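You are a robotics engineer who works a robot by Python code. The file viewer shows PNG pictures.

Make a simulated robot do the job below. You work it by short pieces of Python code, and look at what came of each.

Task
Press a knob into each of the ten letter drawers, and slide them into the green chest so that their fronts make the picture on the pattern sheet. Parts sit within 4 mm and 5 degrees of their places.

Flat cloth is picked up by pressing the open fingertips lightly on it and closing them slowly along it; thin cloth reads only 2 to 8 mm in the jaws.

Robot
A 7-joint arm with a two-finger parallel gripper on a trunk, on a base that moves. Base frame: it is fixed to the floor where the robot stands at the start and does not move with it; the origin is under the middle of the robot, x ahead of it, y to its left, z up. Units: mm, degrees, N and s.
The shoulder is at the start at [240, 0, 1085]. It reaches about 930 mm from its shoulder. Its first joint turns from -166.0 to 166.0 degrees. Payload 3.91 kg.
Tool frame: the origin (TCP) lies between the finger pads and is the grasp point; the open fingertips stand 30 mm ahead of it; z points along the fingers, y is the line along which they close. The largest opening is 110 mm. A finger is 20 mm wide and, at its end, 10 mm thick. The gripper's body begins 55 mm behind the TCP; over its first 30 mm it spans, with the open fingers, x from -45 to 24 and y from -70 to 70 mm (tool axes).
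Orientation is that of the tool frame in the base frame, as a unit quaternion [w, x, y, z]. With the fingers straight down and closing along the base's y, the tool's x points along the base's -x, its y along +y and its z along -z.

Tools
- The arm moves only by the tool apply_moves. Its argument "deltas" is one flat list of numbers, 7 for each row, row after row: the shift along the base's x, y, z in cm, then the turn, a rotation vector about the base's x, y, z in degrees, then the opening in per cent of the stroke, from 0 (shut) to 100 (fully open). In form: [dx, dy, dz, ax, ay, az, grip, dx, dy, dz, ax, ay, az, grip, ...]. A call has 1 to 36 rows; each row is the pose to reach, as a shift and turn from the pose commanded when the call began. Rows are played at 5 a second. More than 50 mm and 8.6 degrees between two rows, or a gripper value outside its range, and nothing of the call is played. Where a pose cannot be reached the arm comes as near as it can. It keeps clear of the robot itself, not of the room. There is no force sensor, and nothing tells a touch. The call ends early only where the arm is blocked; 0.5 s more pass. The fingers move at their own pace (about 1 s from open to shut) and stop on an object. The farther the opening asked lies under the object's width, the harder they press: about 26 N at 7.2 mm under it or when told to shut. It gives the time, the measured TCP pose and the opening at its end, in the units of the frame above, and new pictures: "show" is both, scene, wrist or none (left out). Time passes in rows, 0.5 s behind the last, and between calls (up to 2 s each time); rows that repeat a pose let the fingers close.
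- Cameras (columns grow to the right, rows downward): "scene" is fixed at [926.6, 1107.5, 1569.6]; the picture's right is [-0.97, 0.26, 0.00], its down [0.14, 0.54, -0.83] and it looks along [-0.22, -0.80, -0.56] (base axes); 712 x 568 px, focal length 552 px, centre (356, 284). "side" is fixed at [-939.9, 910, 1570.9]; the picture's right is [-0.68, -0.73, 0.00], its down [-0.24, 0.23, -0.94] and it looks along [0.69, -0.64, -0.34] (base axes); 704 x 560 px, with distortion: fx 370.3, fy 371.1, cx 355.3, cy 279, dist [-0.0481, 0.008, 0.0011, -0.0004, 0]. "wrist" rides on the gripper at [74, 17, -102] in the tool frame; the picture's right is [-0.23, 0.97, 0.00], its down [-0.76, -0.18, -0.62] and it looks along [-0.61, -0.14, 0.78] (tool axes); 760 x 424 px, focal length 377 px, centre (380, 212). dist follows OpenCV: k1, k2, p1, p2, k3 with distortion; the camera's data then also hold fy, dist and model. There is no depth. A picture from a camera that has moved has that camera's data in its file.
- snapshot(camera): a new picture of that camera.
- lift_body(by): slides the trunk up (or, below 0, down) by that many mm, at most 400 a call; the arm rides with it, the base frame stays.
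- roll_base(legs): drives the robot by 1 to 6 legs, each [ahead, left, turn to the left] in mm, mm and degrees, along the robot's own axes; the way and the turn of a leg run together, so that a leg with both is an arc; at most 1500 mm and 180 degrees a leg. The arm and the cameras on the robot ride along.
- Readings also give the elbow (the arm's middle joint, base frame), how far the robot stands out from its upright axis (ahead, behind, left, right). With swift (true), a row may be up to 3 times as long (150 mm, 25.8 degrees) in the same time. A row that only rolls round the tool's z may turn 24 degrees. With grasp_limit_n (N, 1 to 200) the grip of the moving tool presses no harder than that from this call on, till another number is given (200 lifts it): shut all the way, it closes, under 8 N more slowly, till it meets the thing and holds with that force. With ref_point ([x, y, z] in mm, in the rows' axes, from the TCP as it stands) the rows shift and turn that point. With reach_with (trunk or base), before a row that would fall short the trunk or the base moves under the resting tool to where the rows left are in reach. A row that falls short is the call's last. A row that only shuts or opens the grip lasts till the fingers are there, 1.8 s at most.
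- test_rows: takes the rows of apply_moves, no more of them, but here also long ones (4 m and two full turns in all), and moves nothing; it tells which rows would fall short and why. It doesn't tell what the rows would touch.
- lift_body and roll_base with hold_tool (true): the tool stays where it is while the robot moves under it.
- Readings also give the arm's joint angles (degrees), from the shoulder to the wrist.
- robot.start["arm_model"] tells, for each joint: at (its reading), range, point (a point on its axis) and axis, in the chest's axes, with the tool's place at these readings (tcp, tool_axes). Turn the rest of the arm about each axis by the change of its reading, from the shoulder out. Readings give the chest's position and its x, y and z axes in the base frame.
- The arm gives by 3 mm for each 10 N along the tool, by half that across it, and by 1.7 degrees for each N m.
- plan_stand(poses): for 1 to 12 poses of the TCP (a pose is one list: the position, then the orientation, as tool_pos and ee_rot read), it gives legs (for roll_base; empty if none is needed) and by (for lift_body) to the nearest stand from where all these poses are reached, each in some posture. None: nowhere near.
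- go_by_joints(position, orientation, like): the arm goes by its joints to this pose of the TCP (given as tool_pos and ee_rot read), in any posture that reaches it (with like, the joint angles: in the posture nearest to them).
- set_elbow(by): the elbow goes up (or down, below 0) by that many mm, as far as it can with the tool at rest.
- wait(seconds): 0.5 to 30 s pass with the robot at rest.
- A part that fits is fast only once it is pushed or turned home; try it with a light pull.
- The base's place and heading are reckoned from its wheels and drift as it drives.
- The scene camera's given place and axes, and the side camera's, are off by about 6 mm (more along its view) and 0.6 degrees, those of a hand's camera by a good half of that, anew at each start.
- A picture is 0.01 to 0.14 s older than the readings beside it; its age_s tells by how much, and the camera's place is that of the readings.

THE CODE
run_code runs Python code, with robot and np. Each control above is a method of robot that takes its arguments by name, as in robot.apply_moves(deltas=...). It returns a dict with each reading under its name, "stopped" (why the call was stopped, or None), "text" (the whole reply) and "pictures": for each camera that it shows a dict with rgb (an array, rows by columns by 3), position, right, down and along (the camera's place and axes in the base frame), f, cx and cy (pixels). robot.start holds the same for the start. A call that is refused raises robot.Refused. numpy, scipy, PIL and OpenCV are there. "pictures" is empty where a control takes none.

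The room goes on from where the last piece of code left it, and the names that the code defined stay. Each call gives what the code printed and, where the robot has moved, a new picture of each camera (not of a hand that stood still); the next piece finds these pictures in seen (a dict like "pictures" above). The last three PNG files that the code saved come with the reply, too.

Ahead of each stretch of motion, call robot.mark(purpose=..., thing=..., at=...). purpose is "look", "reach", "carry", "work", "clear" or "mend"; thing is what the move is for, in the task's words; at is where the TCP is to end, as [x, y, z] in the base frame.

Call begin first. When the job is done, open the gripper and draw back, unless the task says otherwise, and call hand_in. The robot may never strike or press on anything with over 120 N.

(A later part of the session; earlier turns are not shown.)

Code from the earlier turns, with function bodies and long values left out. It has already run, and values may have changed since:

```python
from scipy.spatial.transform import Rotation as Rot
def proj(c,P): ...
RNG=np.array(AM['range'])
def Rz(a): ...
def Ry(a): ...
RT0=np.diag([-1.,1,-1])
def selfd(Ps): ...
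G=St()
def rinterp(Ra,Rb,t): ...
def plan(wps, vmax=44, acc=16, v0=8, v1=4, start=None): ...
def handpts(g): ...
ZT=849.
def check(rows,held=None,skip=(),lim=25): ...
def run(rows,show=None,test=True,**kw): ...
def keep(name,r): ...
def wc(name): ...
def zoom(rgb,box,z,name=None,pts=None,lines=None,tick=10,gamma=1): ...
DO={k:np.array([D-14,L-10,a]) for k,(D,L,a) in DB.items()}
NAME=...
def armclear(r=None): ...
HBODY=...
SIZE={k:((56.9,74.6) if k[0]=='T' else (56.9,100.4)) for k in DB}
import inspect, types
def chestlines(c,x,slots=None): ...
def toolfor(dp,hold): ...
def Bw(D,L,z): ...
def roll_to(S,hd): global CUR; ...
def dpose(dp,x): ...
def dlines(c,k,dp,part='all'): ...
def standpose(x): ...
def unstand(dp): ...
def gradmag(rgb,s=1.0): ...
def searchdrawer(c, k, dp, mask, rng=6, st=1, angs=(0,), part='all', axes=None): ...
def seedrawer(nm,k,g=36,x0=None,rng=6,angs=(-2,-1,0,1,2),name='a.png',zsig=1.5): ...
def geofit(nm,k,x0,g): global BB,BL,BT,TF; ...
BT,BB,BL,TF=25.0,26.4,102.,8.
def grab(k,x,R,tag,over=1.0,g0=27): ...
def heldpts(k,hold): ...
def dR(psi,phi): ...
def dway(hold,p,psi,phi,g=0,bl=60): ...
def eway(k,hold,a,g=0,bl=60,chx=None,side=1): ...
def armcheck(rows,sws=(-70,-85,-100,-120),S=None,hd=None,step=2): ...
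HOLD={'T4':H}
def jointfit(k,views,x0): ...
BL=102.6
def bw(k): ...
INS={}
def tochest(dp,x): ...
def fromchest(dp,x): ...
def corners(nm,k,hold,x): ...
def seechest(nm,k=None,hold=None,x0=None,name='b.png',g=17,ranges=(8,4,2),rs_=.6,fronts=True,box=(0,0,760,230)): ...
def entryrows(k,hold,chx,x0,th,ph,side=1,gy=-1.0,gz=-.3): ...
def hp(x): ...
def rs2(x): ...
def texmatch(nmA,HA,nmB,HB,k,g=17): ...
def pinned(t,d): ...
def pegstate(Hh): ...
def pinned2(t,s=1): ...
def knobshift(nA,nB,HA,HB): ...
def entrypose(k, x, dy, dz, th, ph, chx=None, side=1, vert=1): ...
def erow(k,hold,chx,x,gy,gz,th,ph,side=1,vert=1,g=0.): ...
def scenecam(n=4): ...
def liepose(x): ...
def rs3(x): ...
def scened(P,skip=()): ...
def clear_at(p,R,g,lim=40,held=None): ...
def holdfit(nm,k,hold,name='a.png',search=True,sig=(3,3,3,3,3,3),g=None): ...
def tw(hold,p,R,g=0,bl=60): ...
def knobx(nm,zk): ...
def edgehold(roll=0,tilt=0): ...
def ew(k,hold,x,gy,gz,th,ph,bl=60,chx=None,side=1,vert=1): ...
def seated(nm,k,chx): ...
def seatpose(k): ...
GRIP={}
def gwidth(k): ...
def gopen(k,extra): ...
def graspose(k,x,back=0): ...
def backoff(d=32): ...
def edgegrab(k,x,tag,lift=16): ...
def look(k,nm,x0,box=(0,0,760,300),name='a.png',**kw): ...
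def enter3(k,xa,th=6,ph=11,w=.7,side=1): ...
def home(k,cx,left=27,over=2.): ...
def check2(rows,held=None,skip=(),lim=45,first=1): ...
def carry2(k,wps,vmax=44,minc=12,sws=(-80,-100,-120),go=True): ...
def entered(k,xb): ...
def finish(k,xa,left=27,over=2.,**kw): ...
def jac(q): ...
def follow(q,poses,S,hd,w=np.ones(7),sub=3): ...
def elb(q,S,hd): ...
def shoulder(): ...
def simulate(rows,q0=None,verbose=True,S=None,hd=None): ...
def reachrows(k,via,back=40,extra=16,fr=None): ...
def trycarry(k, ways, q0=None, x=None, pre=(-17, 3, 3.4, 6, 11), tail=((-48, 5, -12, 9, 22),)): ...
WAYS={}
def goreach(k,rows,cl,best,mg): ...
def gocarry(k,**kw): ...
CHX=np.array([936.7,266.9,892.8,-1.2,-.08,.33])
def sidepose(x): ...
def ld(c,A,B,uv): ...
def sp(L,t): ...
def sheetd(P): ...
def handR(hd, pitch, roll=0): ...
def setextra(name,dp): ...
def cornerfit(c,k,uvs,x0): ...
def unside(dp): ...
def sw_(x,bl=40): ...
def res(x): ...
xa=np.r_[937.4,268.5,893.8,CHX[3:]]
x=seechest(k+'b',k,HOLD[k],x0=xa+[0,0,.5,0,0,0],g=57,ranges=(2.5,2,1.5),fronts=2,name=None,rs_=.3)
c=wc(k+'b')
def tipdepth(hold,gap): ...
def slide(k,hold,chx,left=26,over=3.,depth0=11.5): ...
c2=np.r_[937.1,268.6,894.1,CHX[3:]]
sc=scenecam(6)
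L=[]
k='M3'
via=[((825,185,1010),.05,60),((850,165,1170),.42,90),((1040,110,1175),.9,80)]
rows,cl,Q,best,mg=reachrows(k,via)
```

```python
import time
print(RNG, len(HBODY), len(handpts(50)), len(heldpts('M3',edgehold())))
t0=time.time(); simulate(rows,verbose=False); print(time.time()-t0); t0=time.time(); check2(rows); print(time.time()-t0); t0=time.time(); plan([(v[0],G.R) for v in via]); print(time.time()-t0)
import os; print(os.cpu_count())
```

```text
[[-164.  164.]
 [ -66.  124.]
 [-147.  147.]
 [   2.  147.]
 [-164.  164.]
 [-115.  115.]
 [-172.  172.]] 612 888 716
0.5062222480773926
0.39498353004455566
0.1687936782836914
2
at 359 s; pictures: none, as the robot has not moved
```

```python
from scipy.interpolate import BSpline
def bR(a,ax):
    a=np.radians(a); c_,s_=np.cos(a),np.sin(a); R=np.zeros(a.shape+(3,3))
    if ax=='z': R[...,0,0]=c_;R[...,0,1]=-s_;R[...,1,0]=s_;R[...,1,1]=c_;R[...,2,2]=1
    else: R[...,0,0]=c_;R[...,0,2]=s_;R[...,2,0]=-s_;R[...,2,2]=c_;R[...,1,1]=1
    return R
def bfk(q):
    R1=bR(-q[:,0],'z');R2=R1@bR(-q[:,1],'y');R3=R2@bR(-q[:,2],'z');E=R3@np.array([35,0,-360.]);R4=R3@bR(-q[:,3],'y');W=E+R4@np.array([-35,0,-360.])
    R5=R4@bR(-q[:,4],'z');R6=R5@bR(-q[:,5],'y');R=R6@bR(-q[:,6],'z')@RT0; p=W+205*R[:,:,2]
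    A=-np.stack([R1[:,:,2],R2[:,:,1],R3[:,:,2],R4[:,:,1],R5[:,:,2],R6[:,:,1],R6[:,:,2]],1); O=np.stack([0*E,0*E,0*E,E,W,W,W],1)
    J=np.concatenate([np.cross(A,p[:,None]-O)/300,A],2).transpose(0,2,1); return p,R,E,W,J
def bfollow(q0,P,R,S,hd):
    B,N=P.shape[:2]; q=np.tile(np.array(q0,float),(B,1)); Rh=Rz(hd); Q=[];Es=[];Ws=[];err=np.zeros(B)
    for i in range(N):
        pt=(P[:,i]-S)@Rh; Rt=Rh.T@R[:,i]
        for it in range(2):
            p,Rc,E,W,J=bfk(q); D=Rt@Rc.transpose(0,2,1); e=np.c_[(pt-p)/300,.5*np.c_[D[:,2,1]-D[:,1,2],D[:,0,2]-D[:,2,0],D[:,1,0]-D[:,0,1]]]
            q=q+np.degrees((J.transpose(0,2,1)@np.linalg.solve(J@J.transpose(0,2,1)+2e-4*np.eye(6),e[:,:,None]))[:,:,0])
        err=np.maximum(err,np.linalg.norm(e,axis=1)); Q.append(q);Es.append(E);Ws.append(W)
    return np.stack(Q,1),np.stack(Es,1),np.stack(Ws,1),err
def boxes(skip=()):
    a=np.degrees(np.arctan2(145,270)); I=np.eye(3); Rc=Rz(-1.1)
    B=[([948,0,ZT-20],I,[306,2000,20]),([982,266,1078.5],Rc,[59,174,6.5]),([984,266,962],Rc,[56,168,113]),([797,-156,985],Rz(-1)@Ry(a),[3.5,218,154]),([845,-156,900],I,[66,132,50]),([850,-156,980],I,[42,132,70]),
       ([1351,0,1500],Rz(-.8),[100,2000,1500]),([1051,255,950],I,[8,125,100]),([1205,-637,1030],I,[50,205,185]),([1145,-637,950],I,[100,205,100]),([789,495,857],I,[113,42,8])]
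    for j,(D,L,a) in DO.items():
        if j not in skip: B+=[([D,L,(ZT+955)/2],Rz(a),[SIZE[j][0]/2,SIZE[j][1]/2,(955-ZT)/2]),([D,L,964],I,[9,9,10])]
    for j in INS: p_,R_=fromchest(INS[j],CHX); B.append((p_+R_@[0,0,9],R_,[9,9,10]))
    return [tuple(np.array(v,np.float32) for v in b_) for b_ in B]
def bdist(P,B):
    P=P.astype(np.float32); sh=P.shape[:-1]; P=P.reshape(-1,3).T.copy(); d=np.full(P.shape[1],1e3,np.float32)
    for c_,R_,h_ in B:
        q=np.abs(R_.T@(P-c_[:,None]))-h_[:,None]; m_=np.maximum(np.maximum(q[0],q[1]),q[2]); q=np.maximum(q,0); d=np.minimum(d,np.sqrt(q[0]**2+q[1]**2+q[2]**2)+np.minimum(m_,0))
    return d.reshape(sh)
def fps(P,n):
    idx=[int(np.argmax(np.linalg.norm(P-P.mean(0),axis=1)))]; d=np.linalg.norm(P-P[idx[0]],axis=1)
    for i in range(n-1): j=int(np.argmax(d)); idx.append(j); d=np.minimum(d,np.linalg.norm(P-P[j],axis=1))
    return P[idx]
def bodypts(gap,held=None):
    from scipy.spatial import ConvexHull
    o=gap/2; P=[[x_,y_,z_] for x_ in(-46,24) for y_ in(-52,0,52) for z_ in(-55,-108)]+[[x_,s_*(o+w_),z_] for x_ in(-10,10) for s_ in(1,-1) for w_,z_ in((10,30),(0,30),(16,8),(16,-25),(16,-55))]
    C=HBODY[HBODY[:,0]>64]; P+=[[x_,y_,z_] for x_ in(60,92) for y_ in(C[:,1].min(),C[:,1].max()) for z_ in(C[:,2].min(),C[:,2].max())]
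    P+=[[56*np.cos(t_),56*np.sin(t_),z_] for t_ in np.arange(8)*np.pi/4 for z_ in(-165,-225)]
    P=np.array(P,float)
    if held is not None:
        kk,Hh=held; b_=bw(kk); Q=[[x_,y_,z_] for x_ in(-27,26) for y_ in(-b_-1,-b_/3,b_/3,b_+1) for z_ in(0,-34,-68,-BL)]+[[0,y_,-BL] for y_ in(-b_,b_)]; P=np.vstack([P,np.array(Q)@Hh[1].T+Hh[0]])
    return P
def optpath(head,free,tail,q0,pts,S=None,hd=None,skip=(),clear=28,gens=70,pop=48,N=34,after=(),sig=(35,14),seed=0,armc=35,wq=1.2,verbose=True):
    S0,h0=shoulder(); S=S0 if S is None else np.array(S,float); hd=h0 if hd is None else hd; rng=np.random.default_rng(seed)
    allp=list(head)+list(free)+list(tail); Rref=allp[len(allp)//2][1]
    C0=np.array([np.r_[p_[0],np.degrees(Rot.from_matrix(p_[1]@Rref.T).as_rotvec())] for p_ in allp]); n=len(C0); i0=len(head); nf=len(free)
    kn=np.r_[0,0,0,np.linspace(0,1,n-2),1,1,1]; bas=lambda m:BSpline.design_matrix(np.linspace(0,1,m),kn,3).toarray(); M=bas(N); B=boxes(skip); Rh=Rz(hd); t=np.linspace(0,1,7)[:,None]
    def poses(C,M):
        X=M@C; return X[...,:3],Rot.from_rotvec(np.radians(X[...,3:].reshape(-1,3))).as_matrix().reshape(X.shape[:-1]+(3,3))@Rref
    c0=[bdist(pts@e[1].T+e[0],B).min() for e in(allp[0],allp[-1])]
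    def cost(Z,full=False):
        C=np.tile(C0,(len(Z),1,1)); C[:,i0:i0+nf]+=Z.reshape(-1,nf,6)*np.r_[[sig[0]]*3,[sig[1]]*3]; P,R=poses(C,M)
        dp_=np.linalg.norm(np.diff(P,axis=1),axis=2); da=np.degrees(np.arccos(np.clip(((R[:,1:]*R[:,:-1]).sum((2,3))-1)/2,-1,1)))*5.6
        ds=np.maximum(dp_,da); s=np.c_[np.zeros(len(Z)),np.cumsum(dp_,1)]
        d=bdist(np.einsum('bnij,kj->bnki',R,pts)+P[:,:,None],B).min(2); tg=np.minimum(clear,np.minimum(c0[0]-1+.25*s,c0[1]-1+.25*(s[:,-1:]-s)))
        Pa,Ra=P,R
        if len(after): Pa=np.concatenate([P,np.tile(np.array([a_[0] for a_ in after]),(len(Z),1,1))],1); Ra=np.concatenate([R,np.tile(np.array([a_[1] for a_ in after]),(len(Z),1,1,1))],1)
        Q,E,W,err=bfollow(q0,Pa,Ra,S,hd); A=np.concatenate([(E[:,:,None]*t)[:,:,3:],E[:,:,None]+(W-E)[:,:,None]*t[1:]],2); rad=np.r_[45,45,45,68,[45]*6]
        sd=selfd(A).min(2)-45; ad=(bdist(A@Rh.T+S,B)-rad).min(2); mg=np.minimum(Q-RNG[:,0],RNG[:,1]-Q); dq=np.abs(np.diff(Q[:,:N],axis=1))
        h2=lambda v:np.maximum(v,0)
        f=ds.sum(1)*.6+(dp_.sum(1)+da.sum(1))*.25+wq*np.linalg.norm(dq,axis=2).sum(1)*.5+.002*(np.diff(C*np.r_[1,1,1,3,3,3],2,axis=1)**2).sum((1,2))
        f+=14*h2(tg-d).max(1)+2*h2(tg-d).sum(1)+8*h2(armc-ad).max(1)+4*h2(22-sd).max(1)+25*h2(7-mg).max(1).sum(1)+3000*h2(err-.02)+20*h2((dq.max(2)/np.maximum(ds,8)*45).max(1)-15)
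        if full: return C[0],dict(len=round(ds.sum()),short=round(float((d-tg).min()),1),arm=round(float(ad.min())),self=round(float(sd.min())),mg=mg.min((0,1)).round(),qend=Q[0,N-1].round(),qlast=Q[0,-1].round(),f=round(float(f[0]))),Q[0]
        return f
    # CMA-ES
    D=nf*6; mu=pop//2; w=np.log(mu+.5)-np.log(np.arange(1,mu+1)); w/=w.sum(); me=1/(w**2).sum(); cs=(me+2)/(D+me+5); dsg=1+cs+2*max(0,np.sqrt((me-1)/(D+1))-1); cc=(4+me/D)/(D+4+2*me/D); c1=2/((D+1.3)**2+me); cm=min(1-c1,2*(me-2+1/me)/((D+2)**2+me))*2
    m=np.zeros(D);Cv=np.eye(D);sg=1.;ps=np.zeros(D);pc=np.zeros(D);best=(cost(m[None])[0],m.copy())
    for g in range(gens):
        ev,U=np.linalg.eigh(Cv); ev=np.sqrt(np.maximum(ev,1e-9)); Y=rng.standard_normal((pop,D))*ev@U.T; Z=m+sg*Y; f=np.nan_to_num(cost(Z),nan=1e9); o=np.argsort(f)
        if f[o[0]]<best[0]: best=(f[o[0]],Z[o[0]].copy())
        y=w@Y[o[:mu]]; m=m+sg*y; ps=(1-cs)*ps+np.sqrt(cs*(2-cs)*me)*(U@((U.T@y)/ev)); pc=(1-cc)*pc+np.sqrt(cc*(2-cc)*me)*y
        Cv=(1-c1-cm)*Cv+c1*np.outer(pc,pc)+cm*(Y[o[:mu]].T*w)@Y[o[:mu]]; sg*=np.exp(cs/dsg*(np.linalg.norm(ps)/np.sqrt(D)-1))
    fm=cost(m[None])[0]; z=m if fm<best[0]+8 else best[1]; C,inf,Q=cost(z[None],True); P,R=poses(C,bas(500))
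    if verbose: print(inf)
    ctrl=[(c_[:3],Rot.from_rotvec(np.radians(c_[3:])).as_matrix()@Rref) for c_ in C[i0:i0+nf]]
    return types.SimpleNamespace(P=P,R=R,inf=inf,Q=Q,q=Q[N-1],ctrl=ctrl)
def torows(o,g0,g1=None,vmax=46,acc=12,v0=6,v1=3,gspan=(.15,.6)):
    P,R=o.P,o.R; ds=np.maximum(np.linalg.norm(np.diff(P,axis=0),axis=1),np.degrees(np.arccos(np.clip(((R[1:]*R[:-1]).sum((1,2))-1)/2,-1,1)))*5.6); s=np.r_[0,np.cumsum(np.maximum(ds,1e-6))]
    for n in range(1,300):
        i=np.arange(n); st=np.minimum(vmax,np.minimum(v0+acc*i,v1+acc*.7*(n-1-i)))
        if st.sum()>=s[-1]: break
    rows=[]; g1=g0 if g1 is None else g1; gl=g0
    for x in np.cumsum(st)*s[-1]/st.sum():
        j=min(max(np.searchsorted(s,x),1),len(s)-1); t=min(1,(x-s[j-1])/(s[j]-s[j-1])); g=g0+(g1-g0)*np.clip((x/s[-1]-gspan[0])/(gspan[1]-gspan[0]),0,1)
        if abs(g-gl)<4 and g!=g1: g=gl
        if abs(g1-g)<4 and g!=g0: g=g1
        gl=g; rows.append((P[j-1]+(P[j]-P[j-1])*t,rinterp(R[j-1],R[j],t),float(g)))
    rows[-1]=(P[-1],R[-1],float(g1)); return rows
q=np.array(CUR['joint angles']); J=jac(q)[0]; J[:3]/=300; print(np.abs(bfk(q[None])[4][0]-J).max())
k='M3'; ph_,Rg=graspose(k,[*DO[k],954],40); bo=backoff(36); t0=time.time()
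free=[(np.array(p_,float),rinterp(G.R,Rg,f_)) for p_,f_ in(((810,185,1020),.05),((840,165,1200),.35),((1050,110,1210),.75))]
oR=optpath([(G.p,G.R),(G.p+(bo[0]-G.p)*.5,G.R),bo[:2]],free,[(ph_+[0,0,90],Rg),(ph_+[0,0,30],Rg),(ph_,Rg)],q,bodypts(110),after=[graspose(k,[*DO[k],954])]); print(time.time()-t0)
rows=torows(oR,G.g,100,acc=15,v0=7); print(len(rows),check2(rows,first=2)); simulate(rows);
```

```text
0.00013777539340725786
{'len': 731, 'short': 0.0, 'arm': 29, 'self': 57, 'mg': array([ 78.,   7.,  21.,  26., 112.,  23.,  76.]), 'qend': array([  9., 113., 124.,  55.,  51.,  78., -95.]), 'qlast': array([  9., 110., 126.,  56.,  52.,  74., -96.]), 'f': 1240}
8.250664710998535
20 {'table': (44, 2), 'chest': (27, 8), 'in M2': (39, 2), 'in B3': (17, 2), 'in T4': (37, 3), 'bookend': (26, 15), 'wall': (32, 19), 'M3': (19, 19)}
 arm {'up': ('sheet', 116, 19), 'el': ('sheet', 93, 19), 'fo': ('table', 29, 0), 'self': ('', 55, 1)} margins [ 78.   7.  23.  27. 113.  23.  77.] step 12 end q [  9. 113. 124.  55.  51.  78. -95.] elbow [ 791.   85. 1261.]
at 359 s; pictures: none, as the robot has not moved
```

```python
def thof(k): return 8 if k[0]=='T' else 6
def plancarry(k,start,q0,Hh,ways,side=1,**kw):
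    th=thof(k); e=lambda x,gy=3,gz=3.4:erow(k,Hh,CHX,x,gy,gz,th,11,side)[:2]
    free=[toolfor((np.array(w_[0],float),dR(w_[1],w_[2])),Hh) if len(w_)==3 else w_ for w_ in ways]
    after=[toolfor(entrypose(k,*a,side=side),Hh) for a in((-5,3,3.4,th,11),(5,0,0,th,11),(8,0,0,th/2,5.5),(11,1,1,0,0),(40,1,1,0,0),(70,1,1,0,0),(92,1,1,0,0))]
    return optpath([start,(start[0]+[0,0,25],start[1])],free,[e(-36,3,0),e(-17)],q0,bodypts(gwidth(k),(k,Hh)),skip=(k,),after=after,**kw)
def verify(k,rows,Hh,q0=None,**kw):
    saved=DO.pop(k,None); cl=check2(rows,heldpts(k,Hh)); print(len(rows),cl); Q,best,mg=simulate(rows,q0,**kw)
    if saved is not None: DO[k]=saved
    return cl,best,mg
WAYS[k]=[((1140,95,1190),85,80),((1000,130,1230),55,50),((820,175,1230),15,25),((745,182,1080),-3,14)]
oC=plancarry(k,graspose(k,[*DO[k],954],40),oR.q,edgehold(*GRIP[k]),WAYS[k],gens=110); rowsC=torows(oC,0.,acc=10,v0=5); verify(k,rowsC,edgehold(*GRIP[k]),oR.q)
print(np.array([r_[0] for r_ in rowsC[::2]]).round())
```

```text
{'len': 825, 'short': 0.0, 'arm': 58, 'self': 19, 'mg': array([63.,  7., 23., 10., 57., 37., 77.]), 'qend': array([-99.,  58.,  97., 135.,  77.,  37.,  39.]), 'qlast': array([-83.,  45., 100., 128., 107.,  21.,  24.]), 'f': 1306}
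24 {'chest': (17, 23), 'wall': (29, 5), 'bookend': (27, 3), 'in T4': (13, 23), 'sheet': (43, 16), 'in M2': (11, 23), 'in B3': (19, 23)}
 arm {'up': ('sheet', 119, 0), 'el': ('sheet', 96, 0), 'fo': ('wall', 59, 0), 'self': ('', 18, 20)} margins [64.  7. 23. 10. 87. 37. 77.] step 9 end q [-99.  58.  97. 135.  77.  37.  39.] elbow [274.  74. 945.]
[[1149.   92. 1008.]
 [1150.   99. 1040.]
 [1146.  114. 1084.]
 [1131.  132. 1133.]
 [1088.  151. 1186.]
 [1015.  168. 1228.]
 [ 927.  178. 1239.]
 [ 842.  182. 1214.]
 [ 782.  182. 1150.]
 [ 770.  179. 1074.]
 [ 781.  177. 1022.]
 [ 796.  176. 1001.]]
at 359 s; pictures: none, as the robot has not moved
```

```python
def goreach2(k,rows):
    cl=check2(rows,first=2); Q,best,mg=simulate(rows); print(len(rows),cl); return goreach(k,rows,cl,best,mg)
xg=goreach2(k,rows)
```

```text
arm {'up': ('sheet', 116, 19), 'el': ('sheet', 93, 19), 'fo': ('table', 29, 0), 'self': ('', 55, 1)} margins [ 78.   7.  23.  27. 113.  23.  77.] step 12 end q [  9. 113. 124.  55.  51.  78. -95.] elbow [ 791.   85. 1261.]
20 {'table': (44, 2), 'chest': (27, 8), 'in M2': (39, 2), 'in B3': (17, 2), 'in T4': (37, 3), 'bookend': (26, 15), 'wall': (32, 19), 'M3': (19, 19)}
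t 363.1 n 20 stopped None cmd [1148.82   91.89 1003.  ] err [ 0.6   1.53 -1.1 ] rot [0.19 0.31 0.3 ] grip 110.1 elbow [ 788.   96. 1241.] sz 1137.9 q [7, 109, 116, 55, 60, 82, -97]
({'upper': ('sheet', 104), 'elbow': ('sheet', 77), 'fore': ('wall', 54)}, 'swivel', -59, 'dist', 673, array([ 514., -113., 1138.]))
M3 seen [1149.32   93.51   91.3   955.24] tilt [-0.43 -0.03] {'n': 190, 'N': 222, 'med': 0.14, 'inl': 187}
at 363 s; pictures: scene, wrist, side, a.png
```

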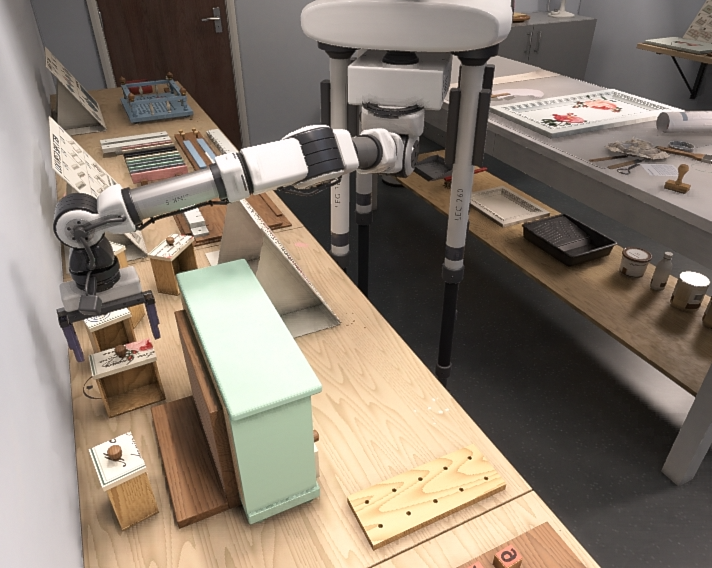

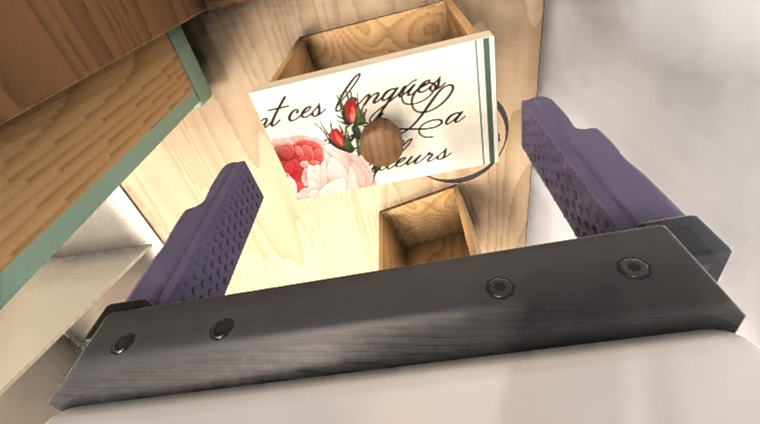

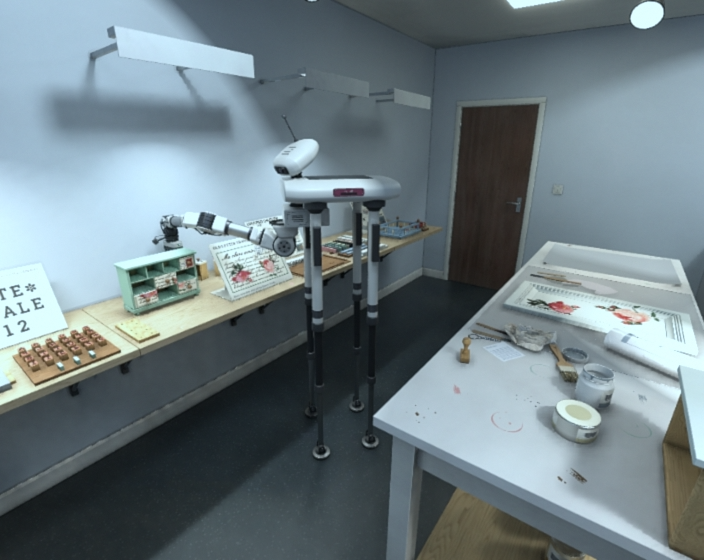

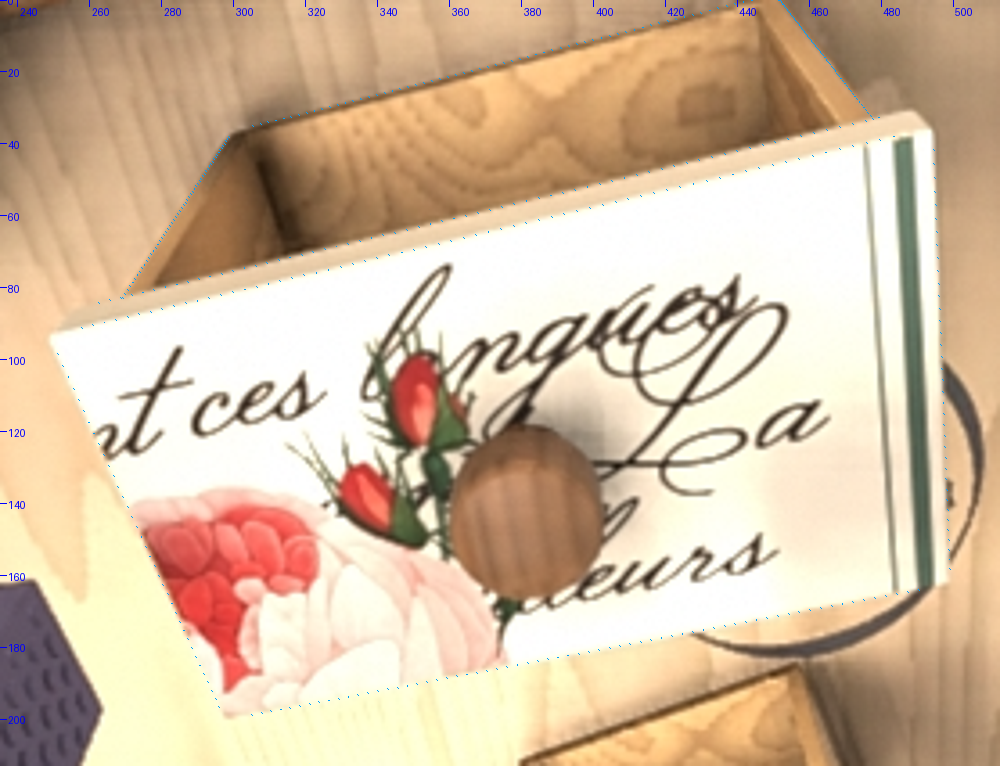

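```python
def edgegrab(k,x,tag,lifts=(.5,3,9,17,26,35,42)):
    x=np.array(x); x[3]=954+(x[3]-954)*.5; pg,Rg=graspose(k,x); go=G.g
    rows=plan([(pg,Rg,go)],vmax=16,acc=6,v0=6,v1=2.5)+[(pg,Rg,0.)]+[(pg+[0,0,dz],Rg,0.) for dz in lifts]
    r=run(rows,'wrist'); keep(tag,r)
    if abs(r['grip_width']-gwidth(k))>2: print('NOT HELD'); return
    HOLD[k]=holdfit(tag,k,edgehold(*GRIP[k]),name='c.png'); DO.pop(k); return HOLD[k]
edgegrab(k,xg,k+'g')
```

```text
t 367.0 n 14 stopped None cmd [1149.32   93.51 1005.62] err [-1.23 -1.27  0.58] rot [0.19 0.31 0.5 ] grip 100.4 elbow [ 788.   93. 1240.] sz 1137.9 q [7, 109, 115, 55, 60, 82, -97]
M3 in hand [ 1.75 -0.    8.43] moved [ 1.75 -0.   -0.57] turned [-0.34 -0.04  0.19] {'n': 168, 'N': 224, 'med': 0.11, 'inl': 155}
at 367 s; pictures: scene, wrist, side, c.png
```

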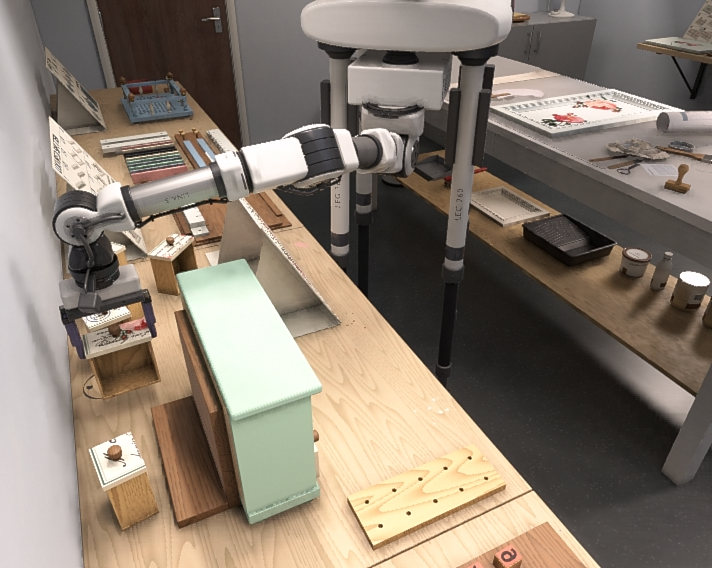

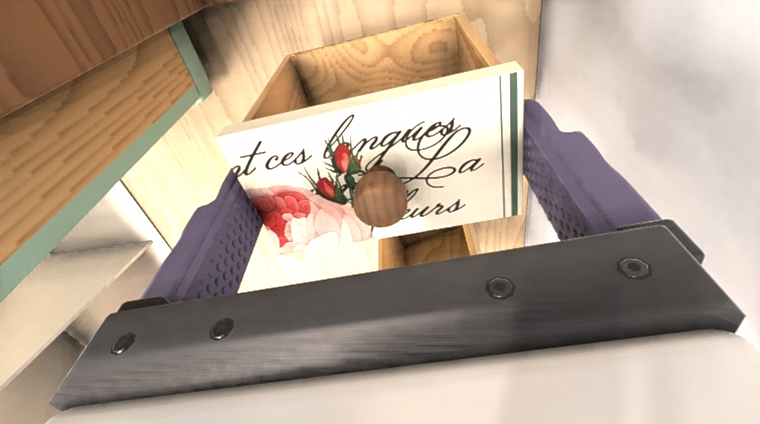

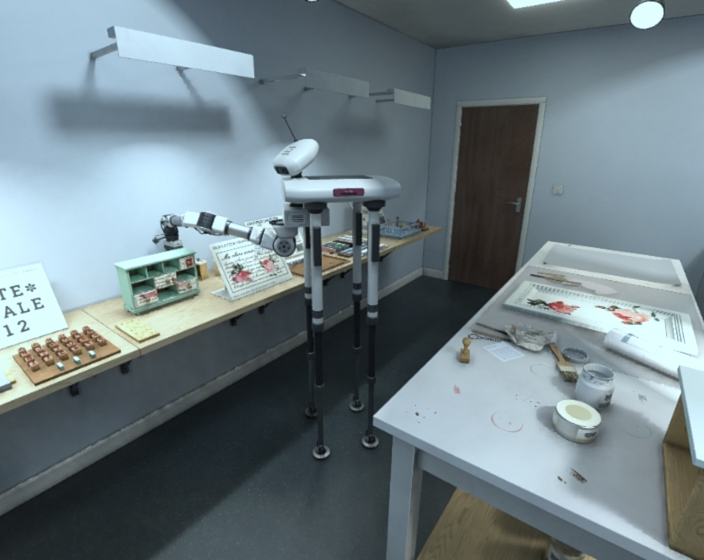

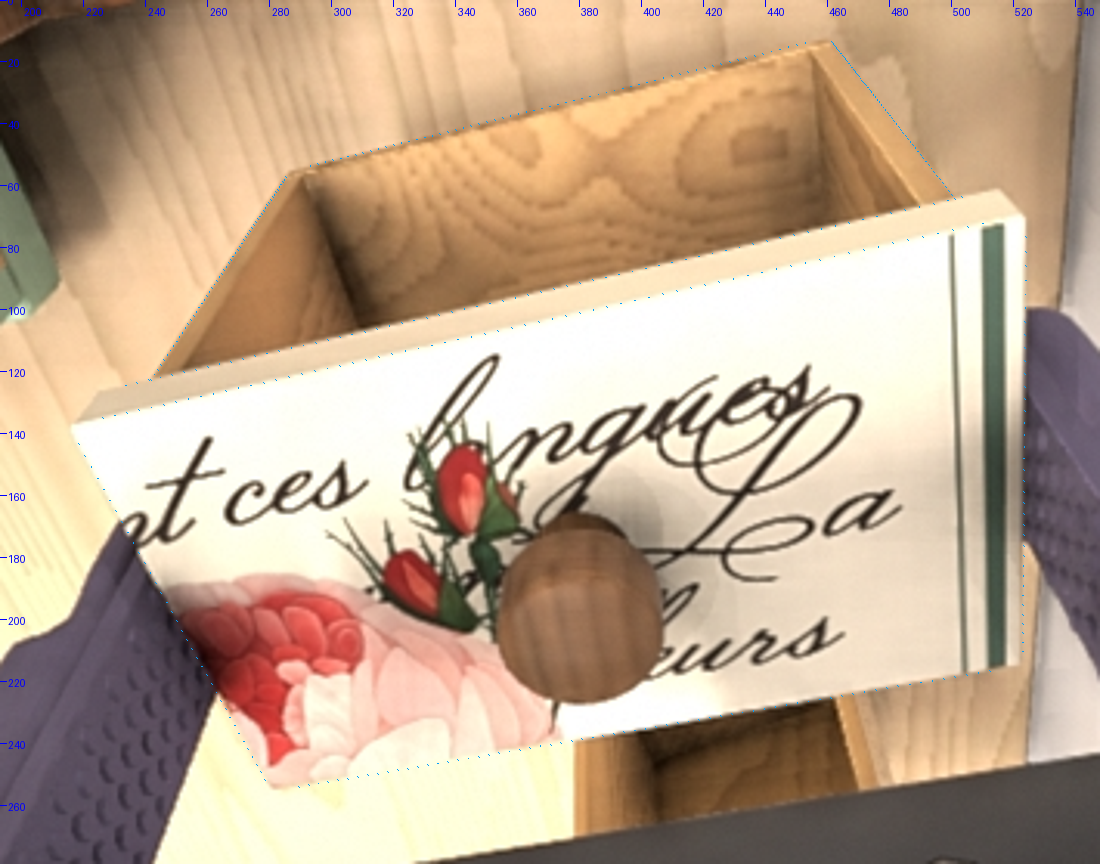

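```python
def carry3(k,ways,first=(4,12,22,30),side=1,go=True,**kw):
    st=(G.p+[0,0,first[-1] if first else 0],G.R.copy()); S0,h0=shoulder(); q0=follow(CUR['joint angles'],[st],S0,h0)[-1]
    o=plancarry(k,st,q0,HOLD[k],ways,side=side,**kw); rows=torows(o,0.,acc=10,v0=5); cl,best,mg=verify(k,rows,HOLD[k],q0)
    assert min([99]+[v[0] for a,v in cl.items() if a!='chest' and a[:2]!='in'])>16 and min(v[0] for v in cl.values())>7 and min(v[1] for a,v in best.items() if a!='self')>15 and mg.min()>3
    if not go: return o
    robot.mark(purpose='carry',thing='drawer '+NAME[k],at=Bw(*rows[-1][0]).tolist())
    if first:
        r=run([(G.p+[0,0,z_],G.R,0.) for z_ in first],'wrist'); keep(k+'l',r)
        if abs(r['grip_width']-gwidth(k))>2: print('LOST'); return
        H_=holdfit(k+'l',k,HOLD[k],search=True,name=None)
        if np.linalg.norm(H_[0]-HOLD[k][0])>2.5: print('SHIFTED'); return
    r=run(rows,'wrist'); keep(k+'a',r); print(armclear())
    assert abs(r['grip_width']-gwidth(k))<2
    return look(k,k+'a',CHX,side=side) if side!=1 else look(k,k+'a',CHX)
xa=carry3(k,oC.ctrl,gens=60,sig=(15,6))
```

```text
{'len': 776, 'short': 0.1, 'arm': 48, 'self': 12, 'mg': array([60.,  7., 33.,  8., 57., 30., 76.]), 'qend': array([-100.,   52.,   95.,  135.,   82.,   43.,   37.]), 'qlast': array([-85.,  37.,  98., 128., 107.,  29.,  29.]), 'f': 1228}
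23 {'chest': (17, 22), 'wall': (37, 1), 'bookend': (28, 3), 'in T4': (13, 22), 'in M2': (11, 22), 'in B3': (19, 22)}
 arm {'up': ('sheet', 116, 0), 'el': ('sheet', 93, 0), 'fo': ('wall', 58, 0), 'self': ('', 16, 19)} margins [63.  7. 33.  8. 82. 30. 76.] step 13 end q [-100.   52.   95.  135.   82.   43.   37.] elbow [290.  59. 912.]
t 368.2 n 4 stopped None cmd [1149.32   93.51 1035.62] err [-0.54  1.86 -1.72] rot [0.19 0.31 0.5 ] grip 100.4 elbow [ 789.   95. 1254.] sz 1137.9 q [7, 111, 114, 53, 59, 85, -96]
M3 in hand [1.74 0.01 8.45] moved [-0.01  0.01  0.02] turned [0.01 0.   0.01] {'n': 183, 'N': 224, 'med': 0.1, 'inl': 176}
t 373.1 n 23 stopped None cmd [799.15 175.88 998.39] err [-0.3  -1.06 -0.19] rot [-0.32  0.18 -0.11] grip 100.4 elbow [320.  40. 876.] sz 1138.7 q [-100, 43, 91, 135, 86, 52, 35]
({'upper': ('table', 230), 'elbow': ('table', 251), 'fore': ('table', 137)}, 'swivel', -134, 'dist', 341, array([ 515., -115., 1139.]))
M3 in hand [1.81 0.06 8.5 ] moved [0.06 0.06 0.06] turned [ 0.14 -0.11  0.12] {'n': 166, 'N': 224, 'med': 0.14, 'inl': 159}
first [935.73 267.97 893.57  -1.09  -0.24   0.11] {'n': 68, 'N': 137, 'med': 0.14, 'inl': 66}
chest [935.87 267.93 893.51  -1.14  -0.38   0.1 ] {'n': 244, 'N': 407, 'med': 0.22, 'inl': 202}
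  TL depth -15.6 side gap 4.3 vert gap 4.3
  TR depth -25.5 side gap -1.8 vert gap 4.9
  BL depth -25.8 side gap 2.9 vert gap 0.1
  BR depth -35.6 side gap -0.4 vert gap -0.5
  front [-116.92    7.9    18.89] turn [ 0.93 11.4  -5.89]
at 373 s; pictures: scene, wrist, side, a.png, b.png
```

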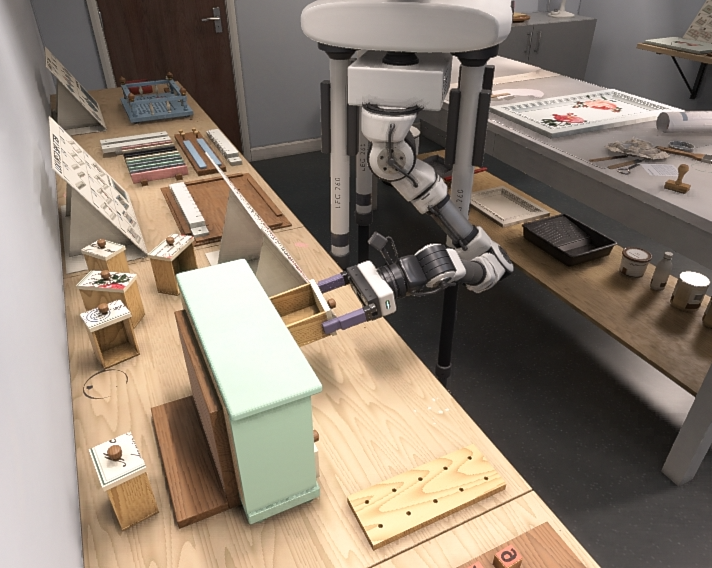

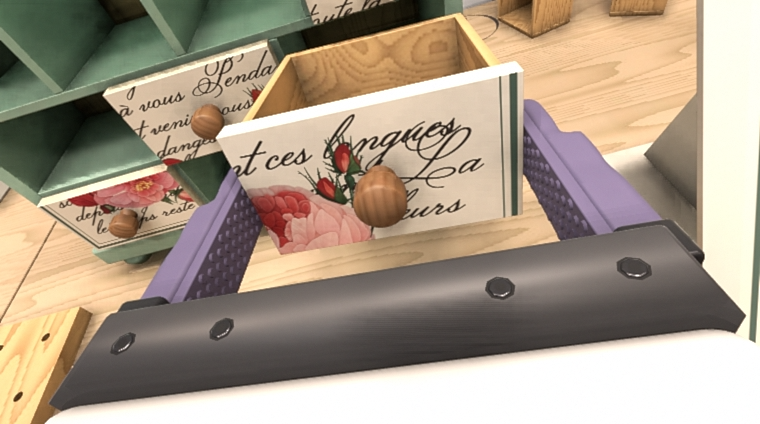

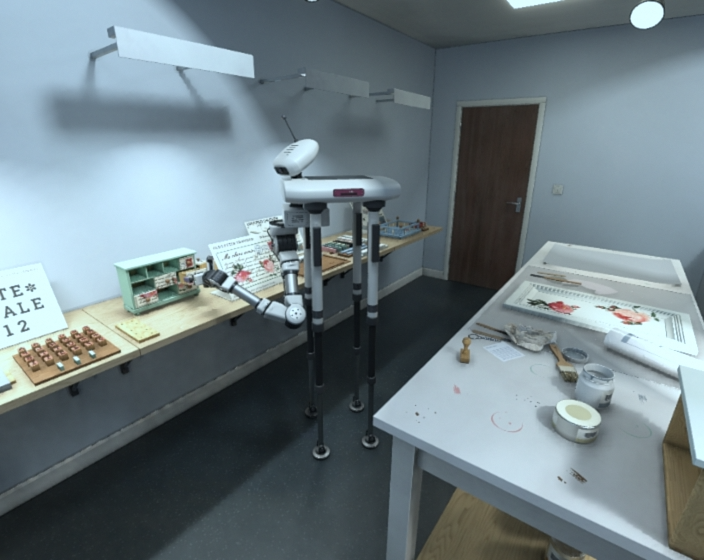

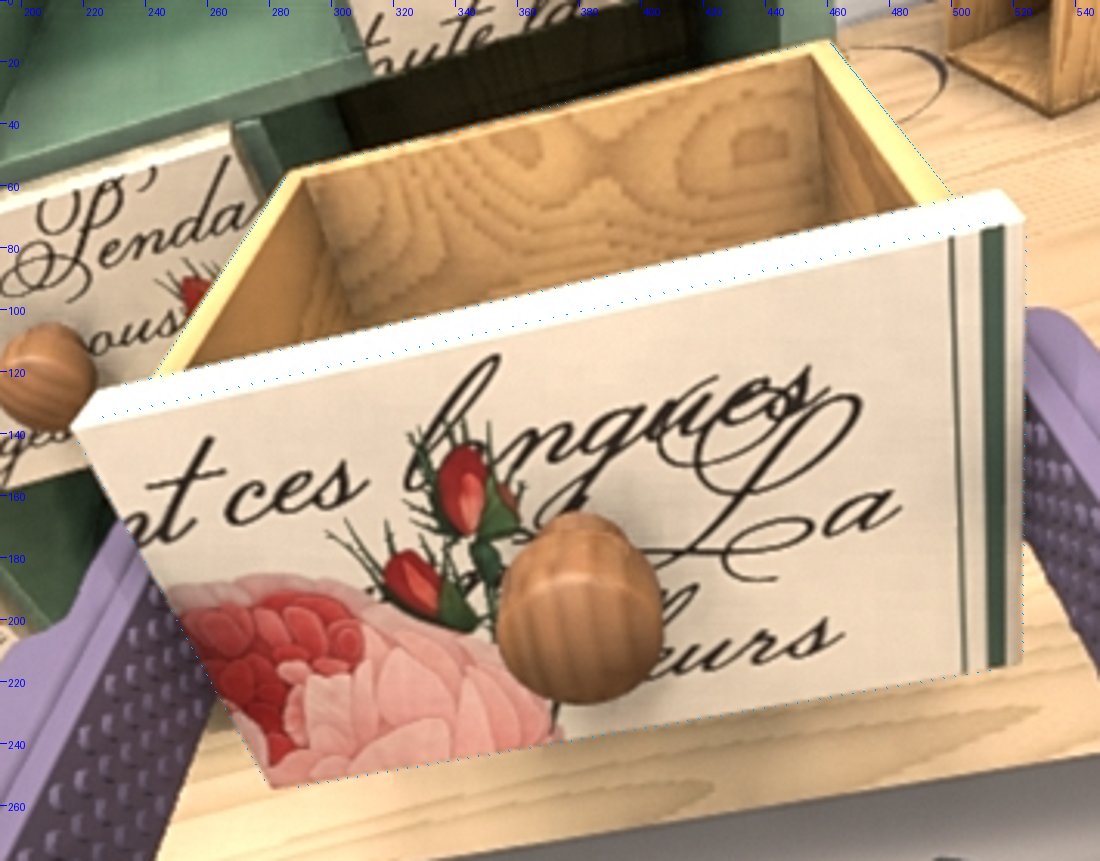

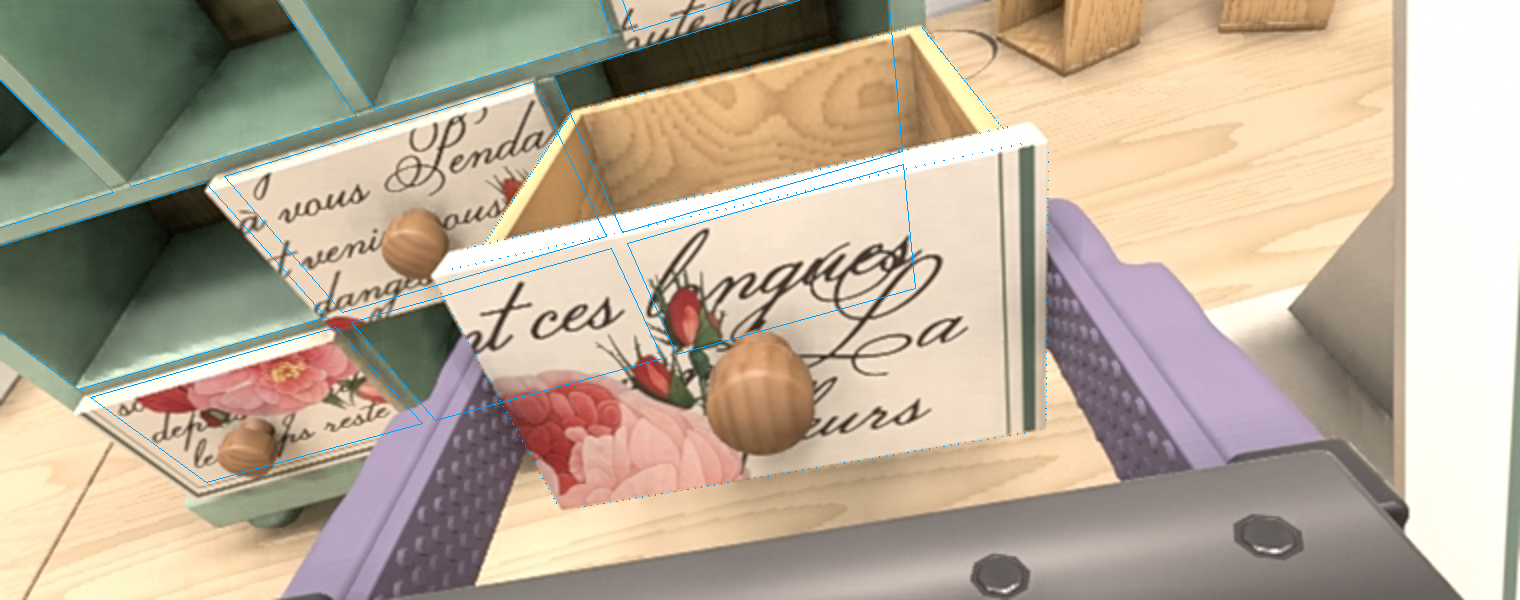

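```python
def finish(k,xa,left=27,over=2.,side=1,**kw):
    cx=CHX+(xa-CHX)*.7; th=thof(k); rows=entryrows(k,HOLD[k],cx,-17,th,11,side=side,gy=-.7,gz=-.1); Q,best,mg=simulate(rows+slide(k,HOLD[k],cx,left,over)[-1:])
    assert min(v[1] for a,v in best.items() if a!='self')>12 and mg.min()>2
    cx,xb=enter3(k,xa,th=th,side=side,**kw); globals().update(cx=cx,xb=xb)
    if not entered(k,xb) or np.abs(xb[:3]-cx[:3]).max()>2.6: print('CHECK'); return
    c2=(cx+xb)/2*.8+CHX*.2; c2[3:]=(cx[3:]+CHX[3:])/2
    return home(k,c2,left,over)
finish(k,xa,left=28,over=2.)
```

```text
arm {'up': ('table', 168, 10), 'el': ('table', 168, 10), 'fo': ('table', 43, 10), 'self': ('', 3, 9)} margins [ 55.  81.  41.  13.  61.  64. 128.] step 16 end q [-92.  28.  98. 129. 103.  39.  36.] elbow [406.  14. 819.]
cx [936.12 267.62 893.3   -1.16  -0.29   0.17] {}
t 375.5 n 10 stopped None cmd [834.02 166.04 978.86] err [-1.33 -1.17  2.04] rot [-0.3   0.07  0.09] grip 100.4 elbow [353. -15. 830.] sz 1138.2 q [-109, 33, 106, 134, 92, 40, 43]
M3 in hand [1.79 0.02 8.5 ] moved [-0.02 -0.04 -0.  ] turned [-0.16  0.15 -0.1 ] {'n': 159, 'N': 224, 'med': 0.15, 'inl': 151}
first [936.85 266.24 893.44  -1.45   0.41  -0.22] {'n': 75, 'N': 146, 'med': 0.19, 'inl': 68}
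chest [938.49 267.02 893.06  -1.32   0.05  -0.11] {'n': 194, 'N': 422, 'med': 0.43, 'inl': 159}
  TL depth 8.7 side gap 1.2 vert gap 1.4
  TR depth 8.7 side gap 0.8 vert gap 1.7
  BL depth 9.1 side gap 1.0 vert gap 1.9
  BR depth 9.1 side gap 1.0 vert gap 1.6
  front [-85.12  -0.09   0.23] turn [ 0.18 -0.49 -0.01]
19 {'chest': (5, 18), 'in T4': (21, 17), 'in B3': (21, 18), 'in M2': (1, 17)}
t 380.8 n 19 stopped None cmd [898.47 164.2  978.99] err [-3.35  1.48  1.91] rot [-0.48 -0.18 -0.06] grip 82.6 elbow [406.  11. 817.] sz 1138.5 q [-93, 28, 98, 130, 104, 39, 36]
first [936.62 264.69 892.9   -1.67  -0.22   0.62] {'n': 35, 'N': 126, 'med': 0.27, 'inl': 34}
chest [938.1  265.42 893.05  -1.    -0.48   0.68] {'n': 77, 'N': 223, 'med': 0.29, 'inl': 72}
M3 off its seat [0.76 2.04 0.26] turn [-0.39  0.16 -0.45] {'n': 98, 'N': 135, 'med': 0.19, 'inl': 93} front in tool [ 0.09  0.58 29.29]
at 381 s; pictures: scene, wrist, side, b.png, a.png
```

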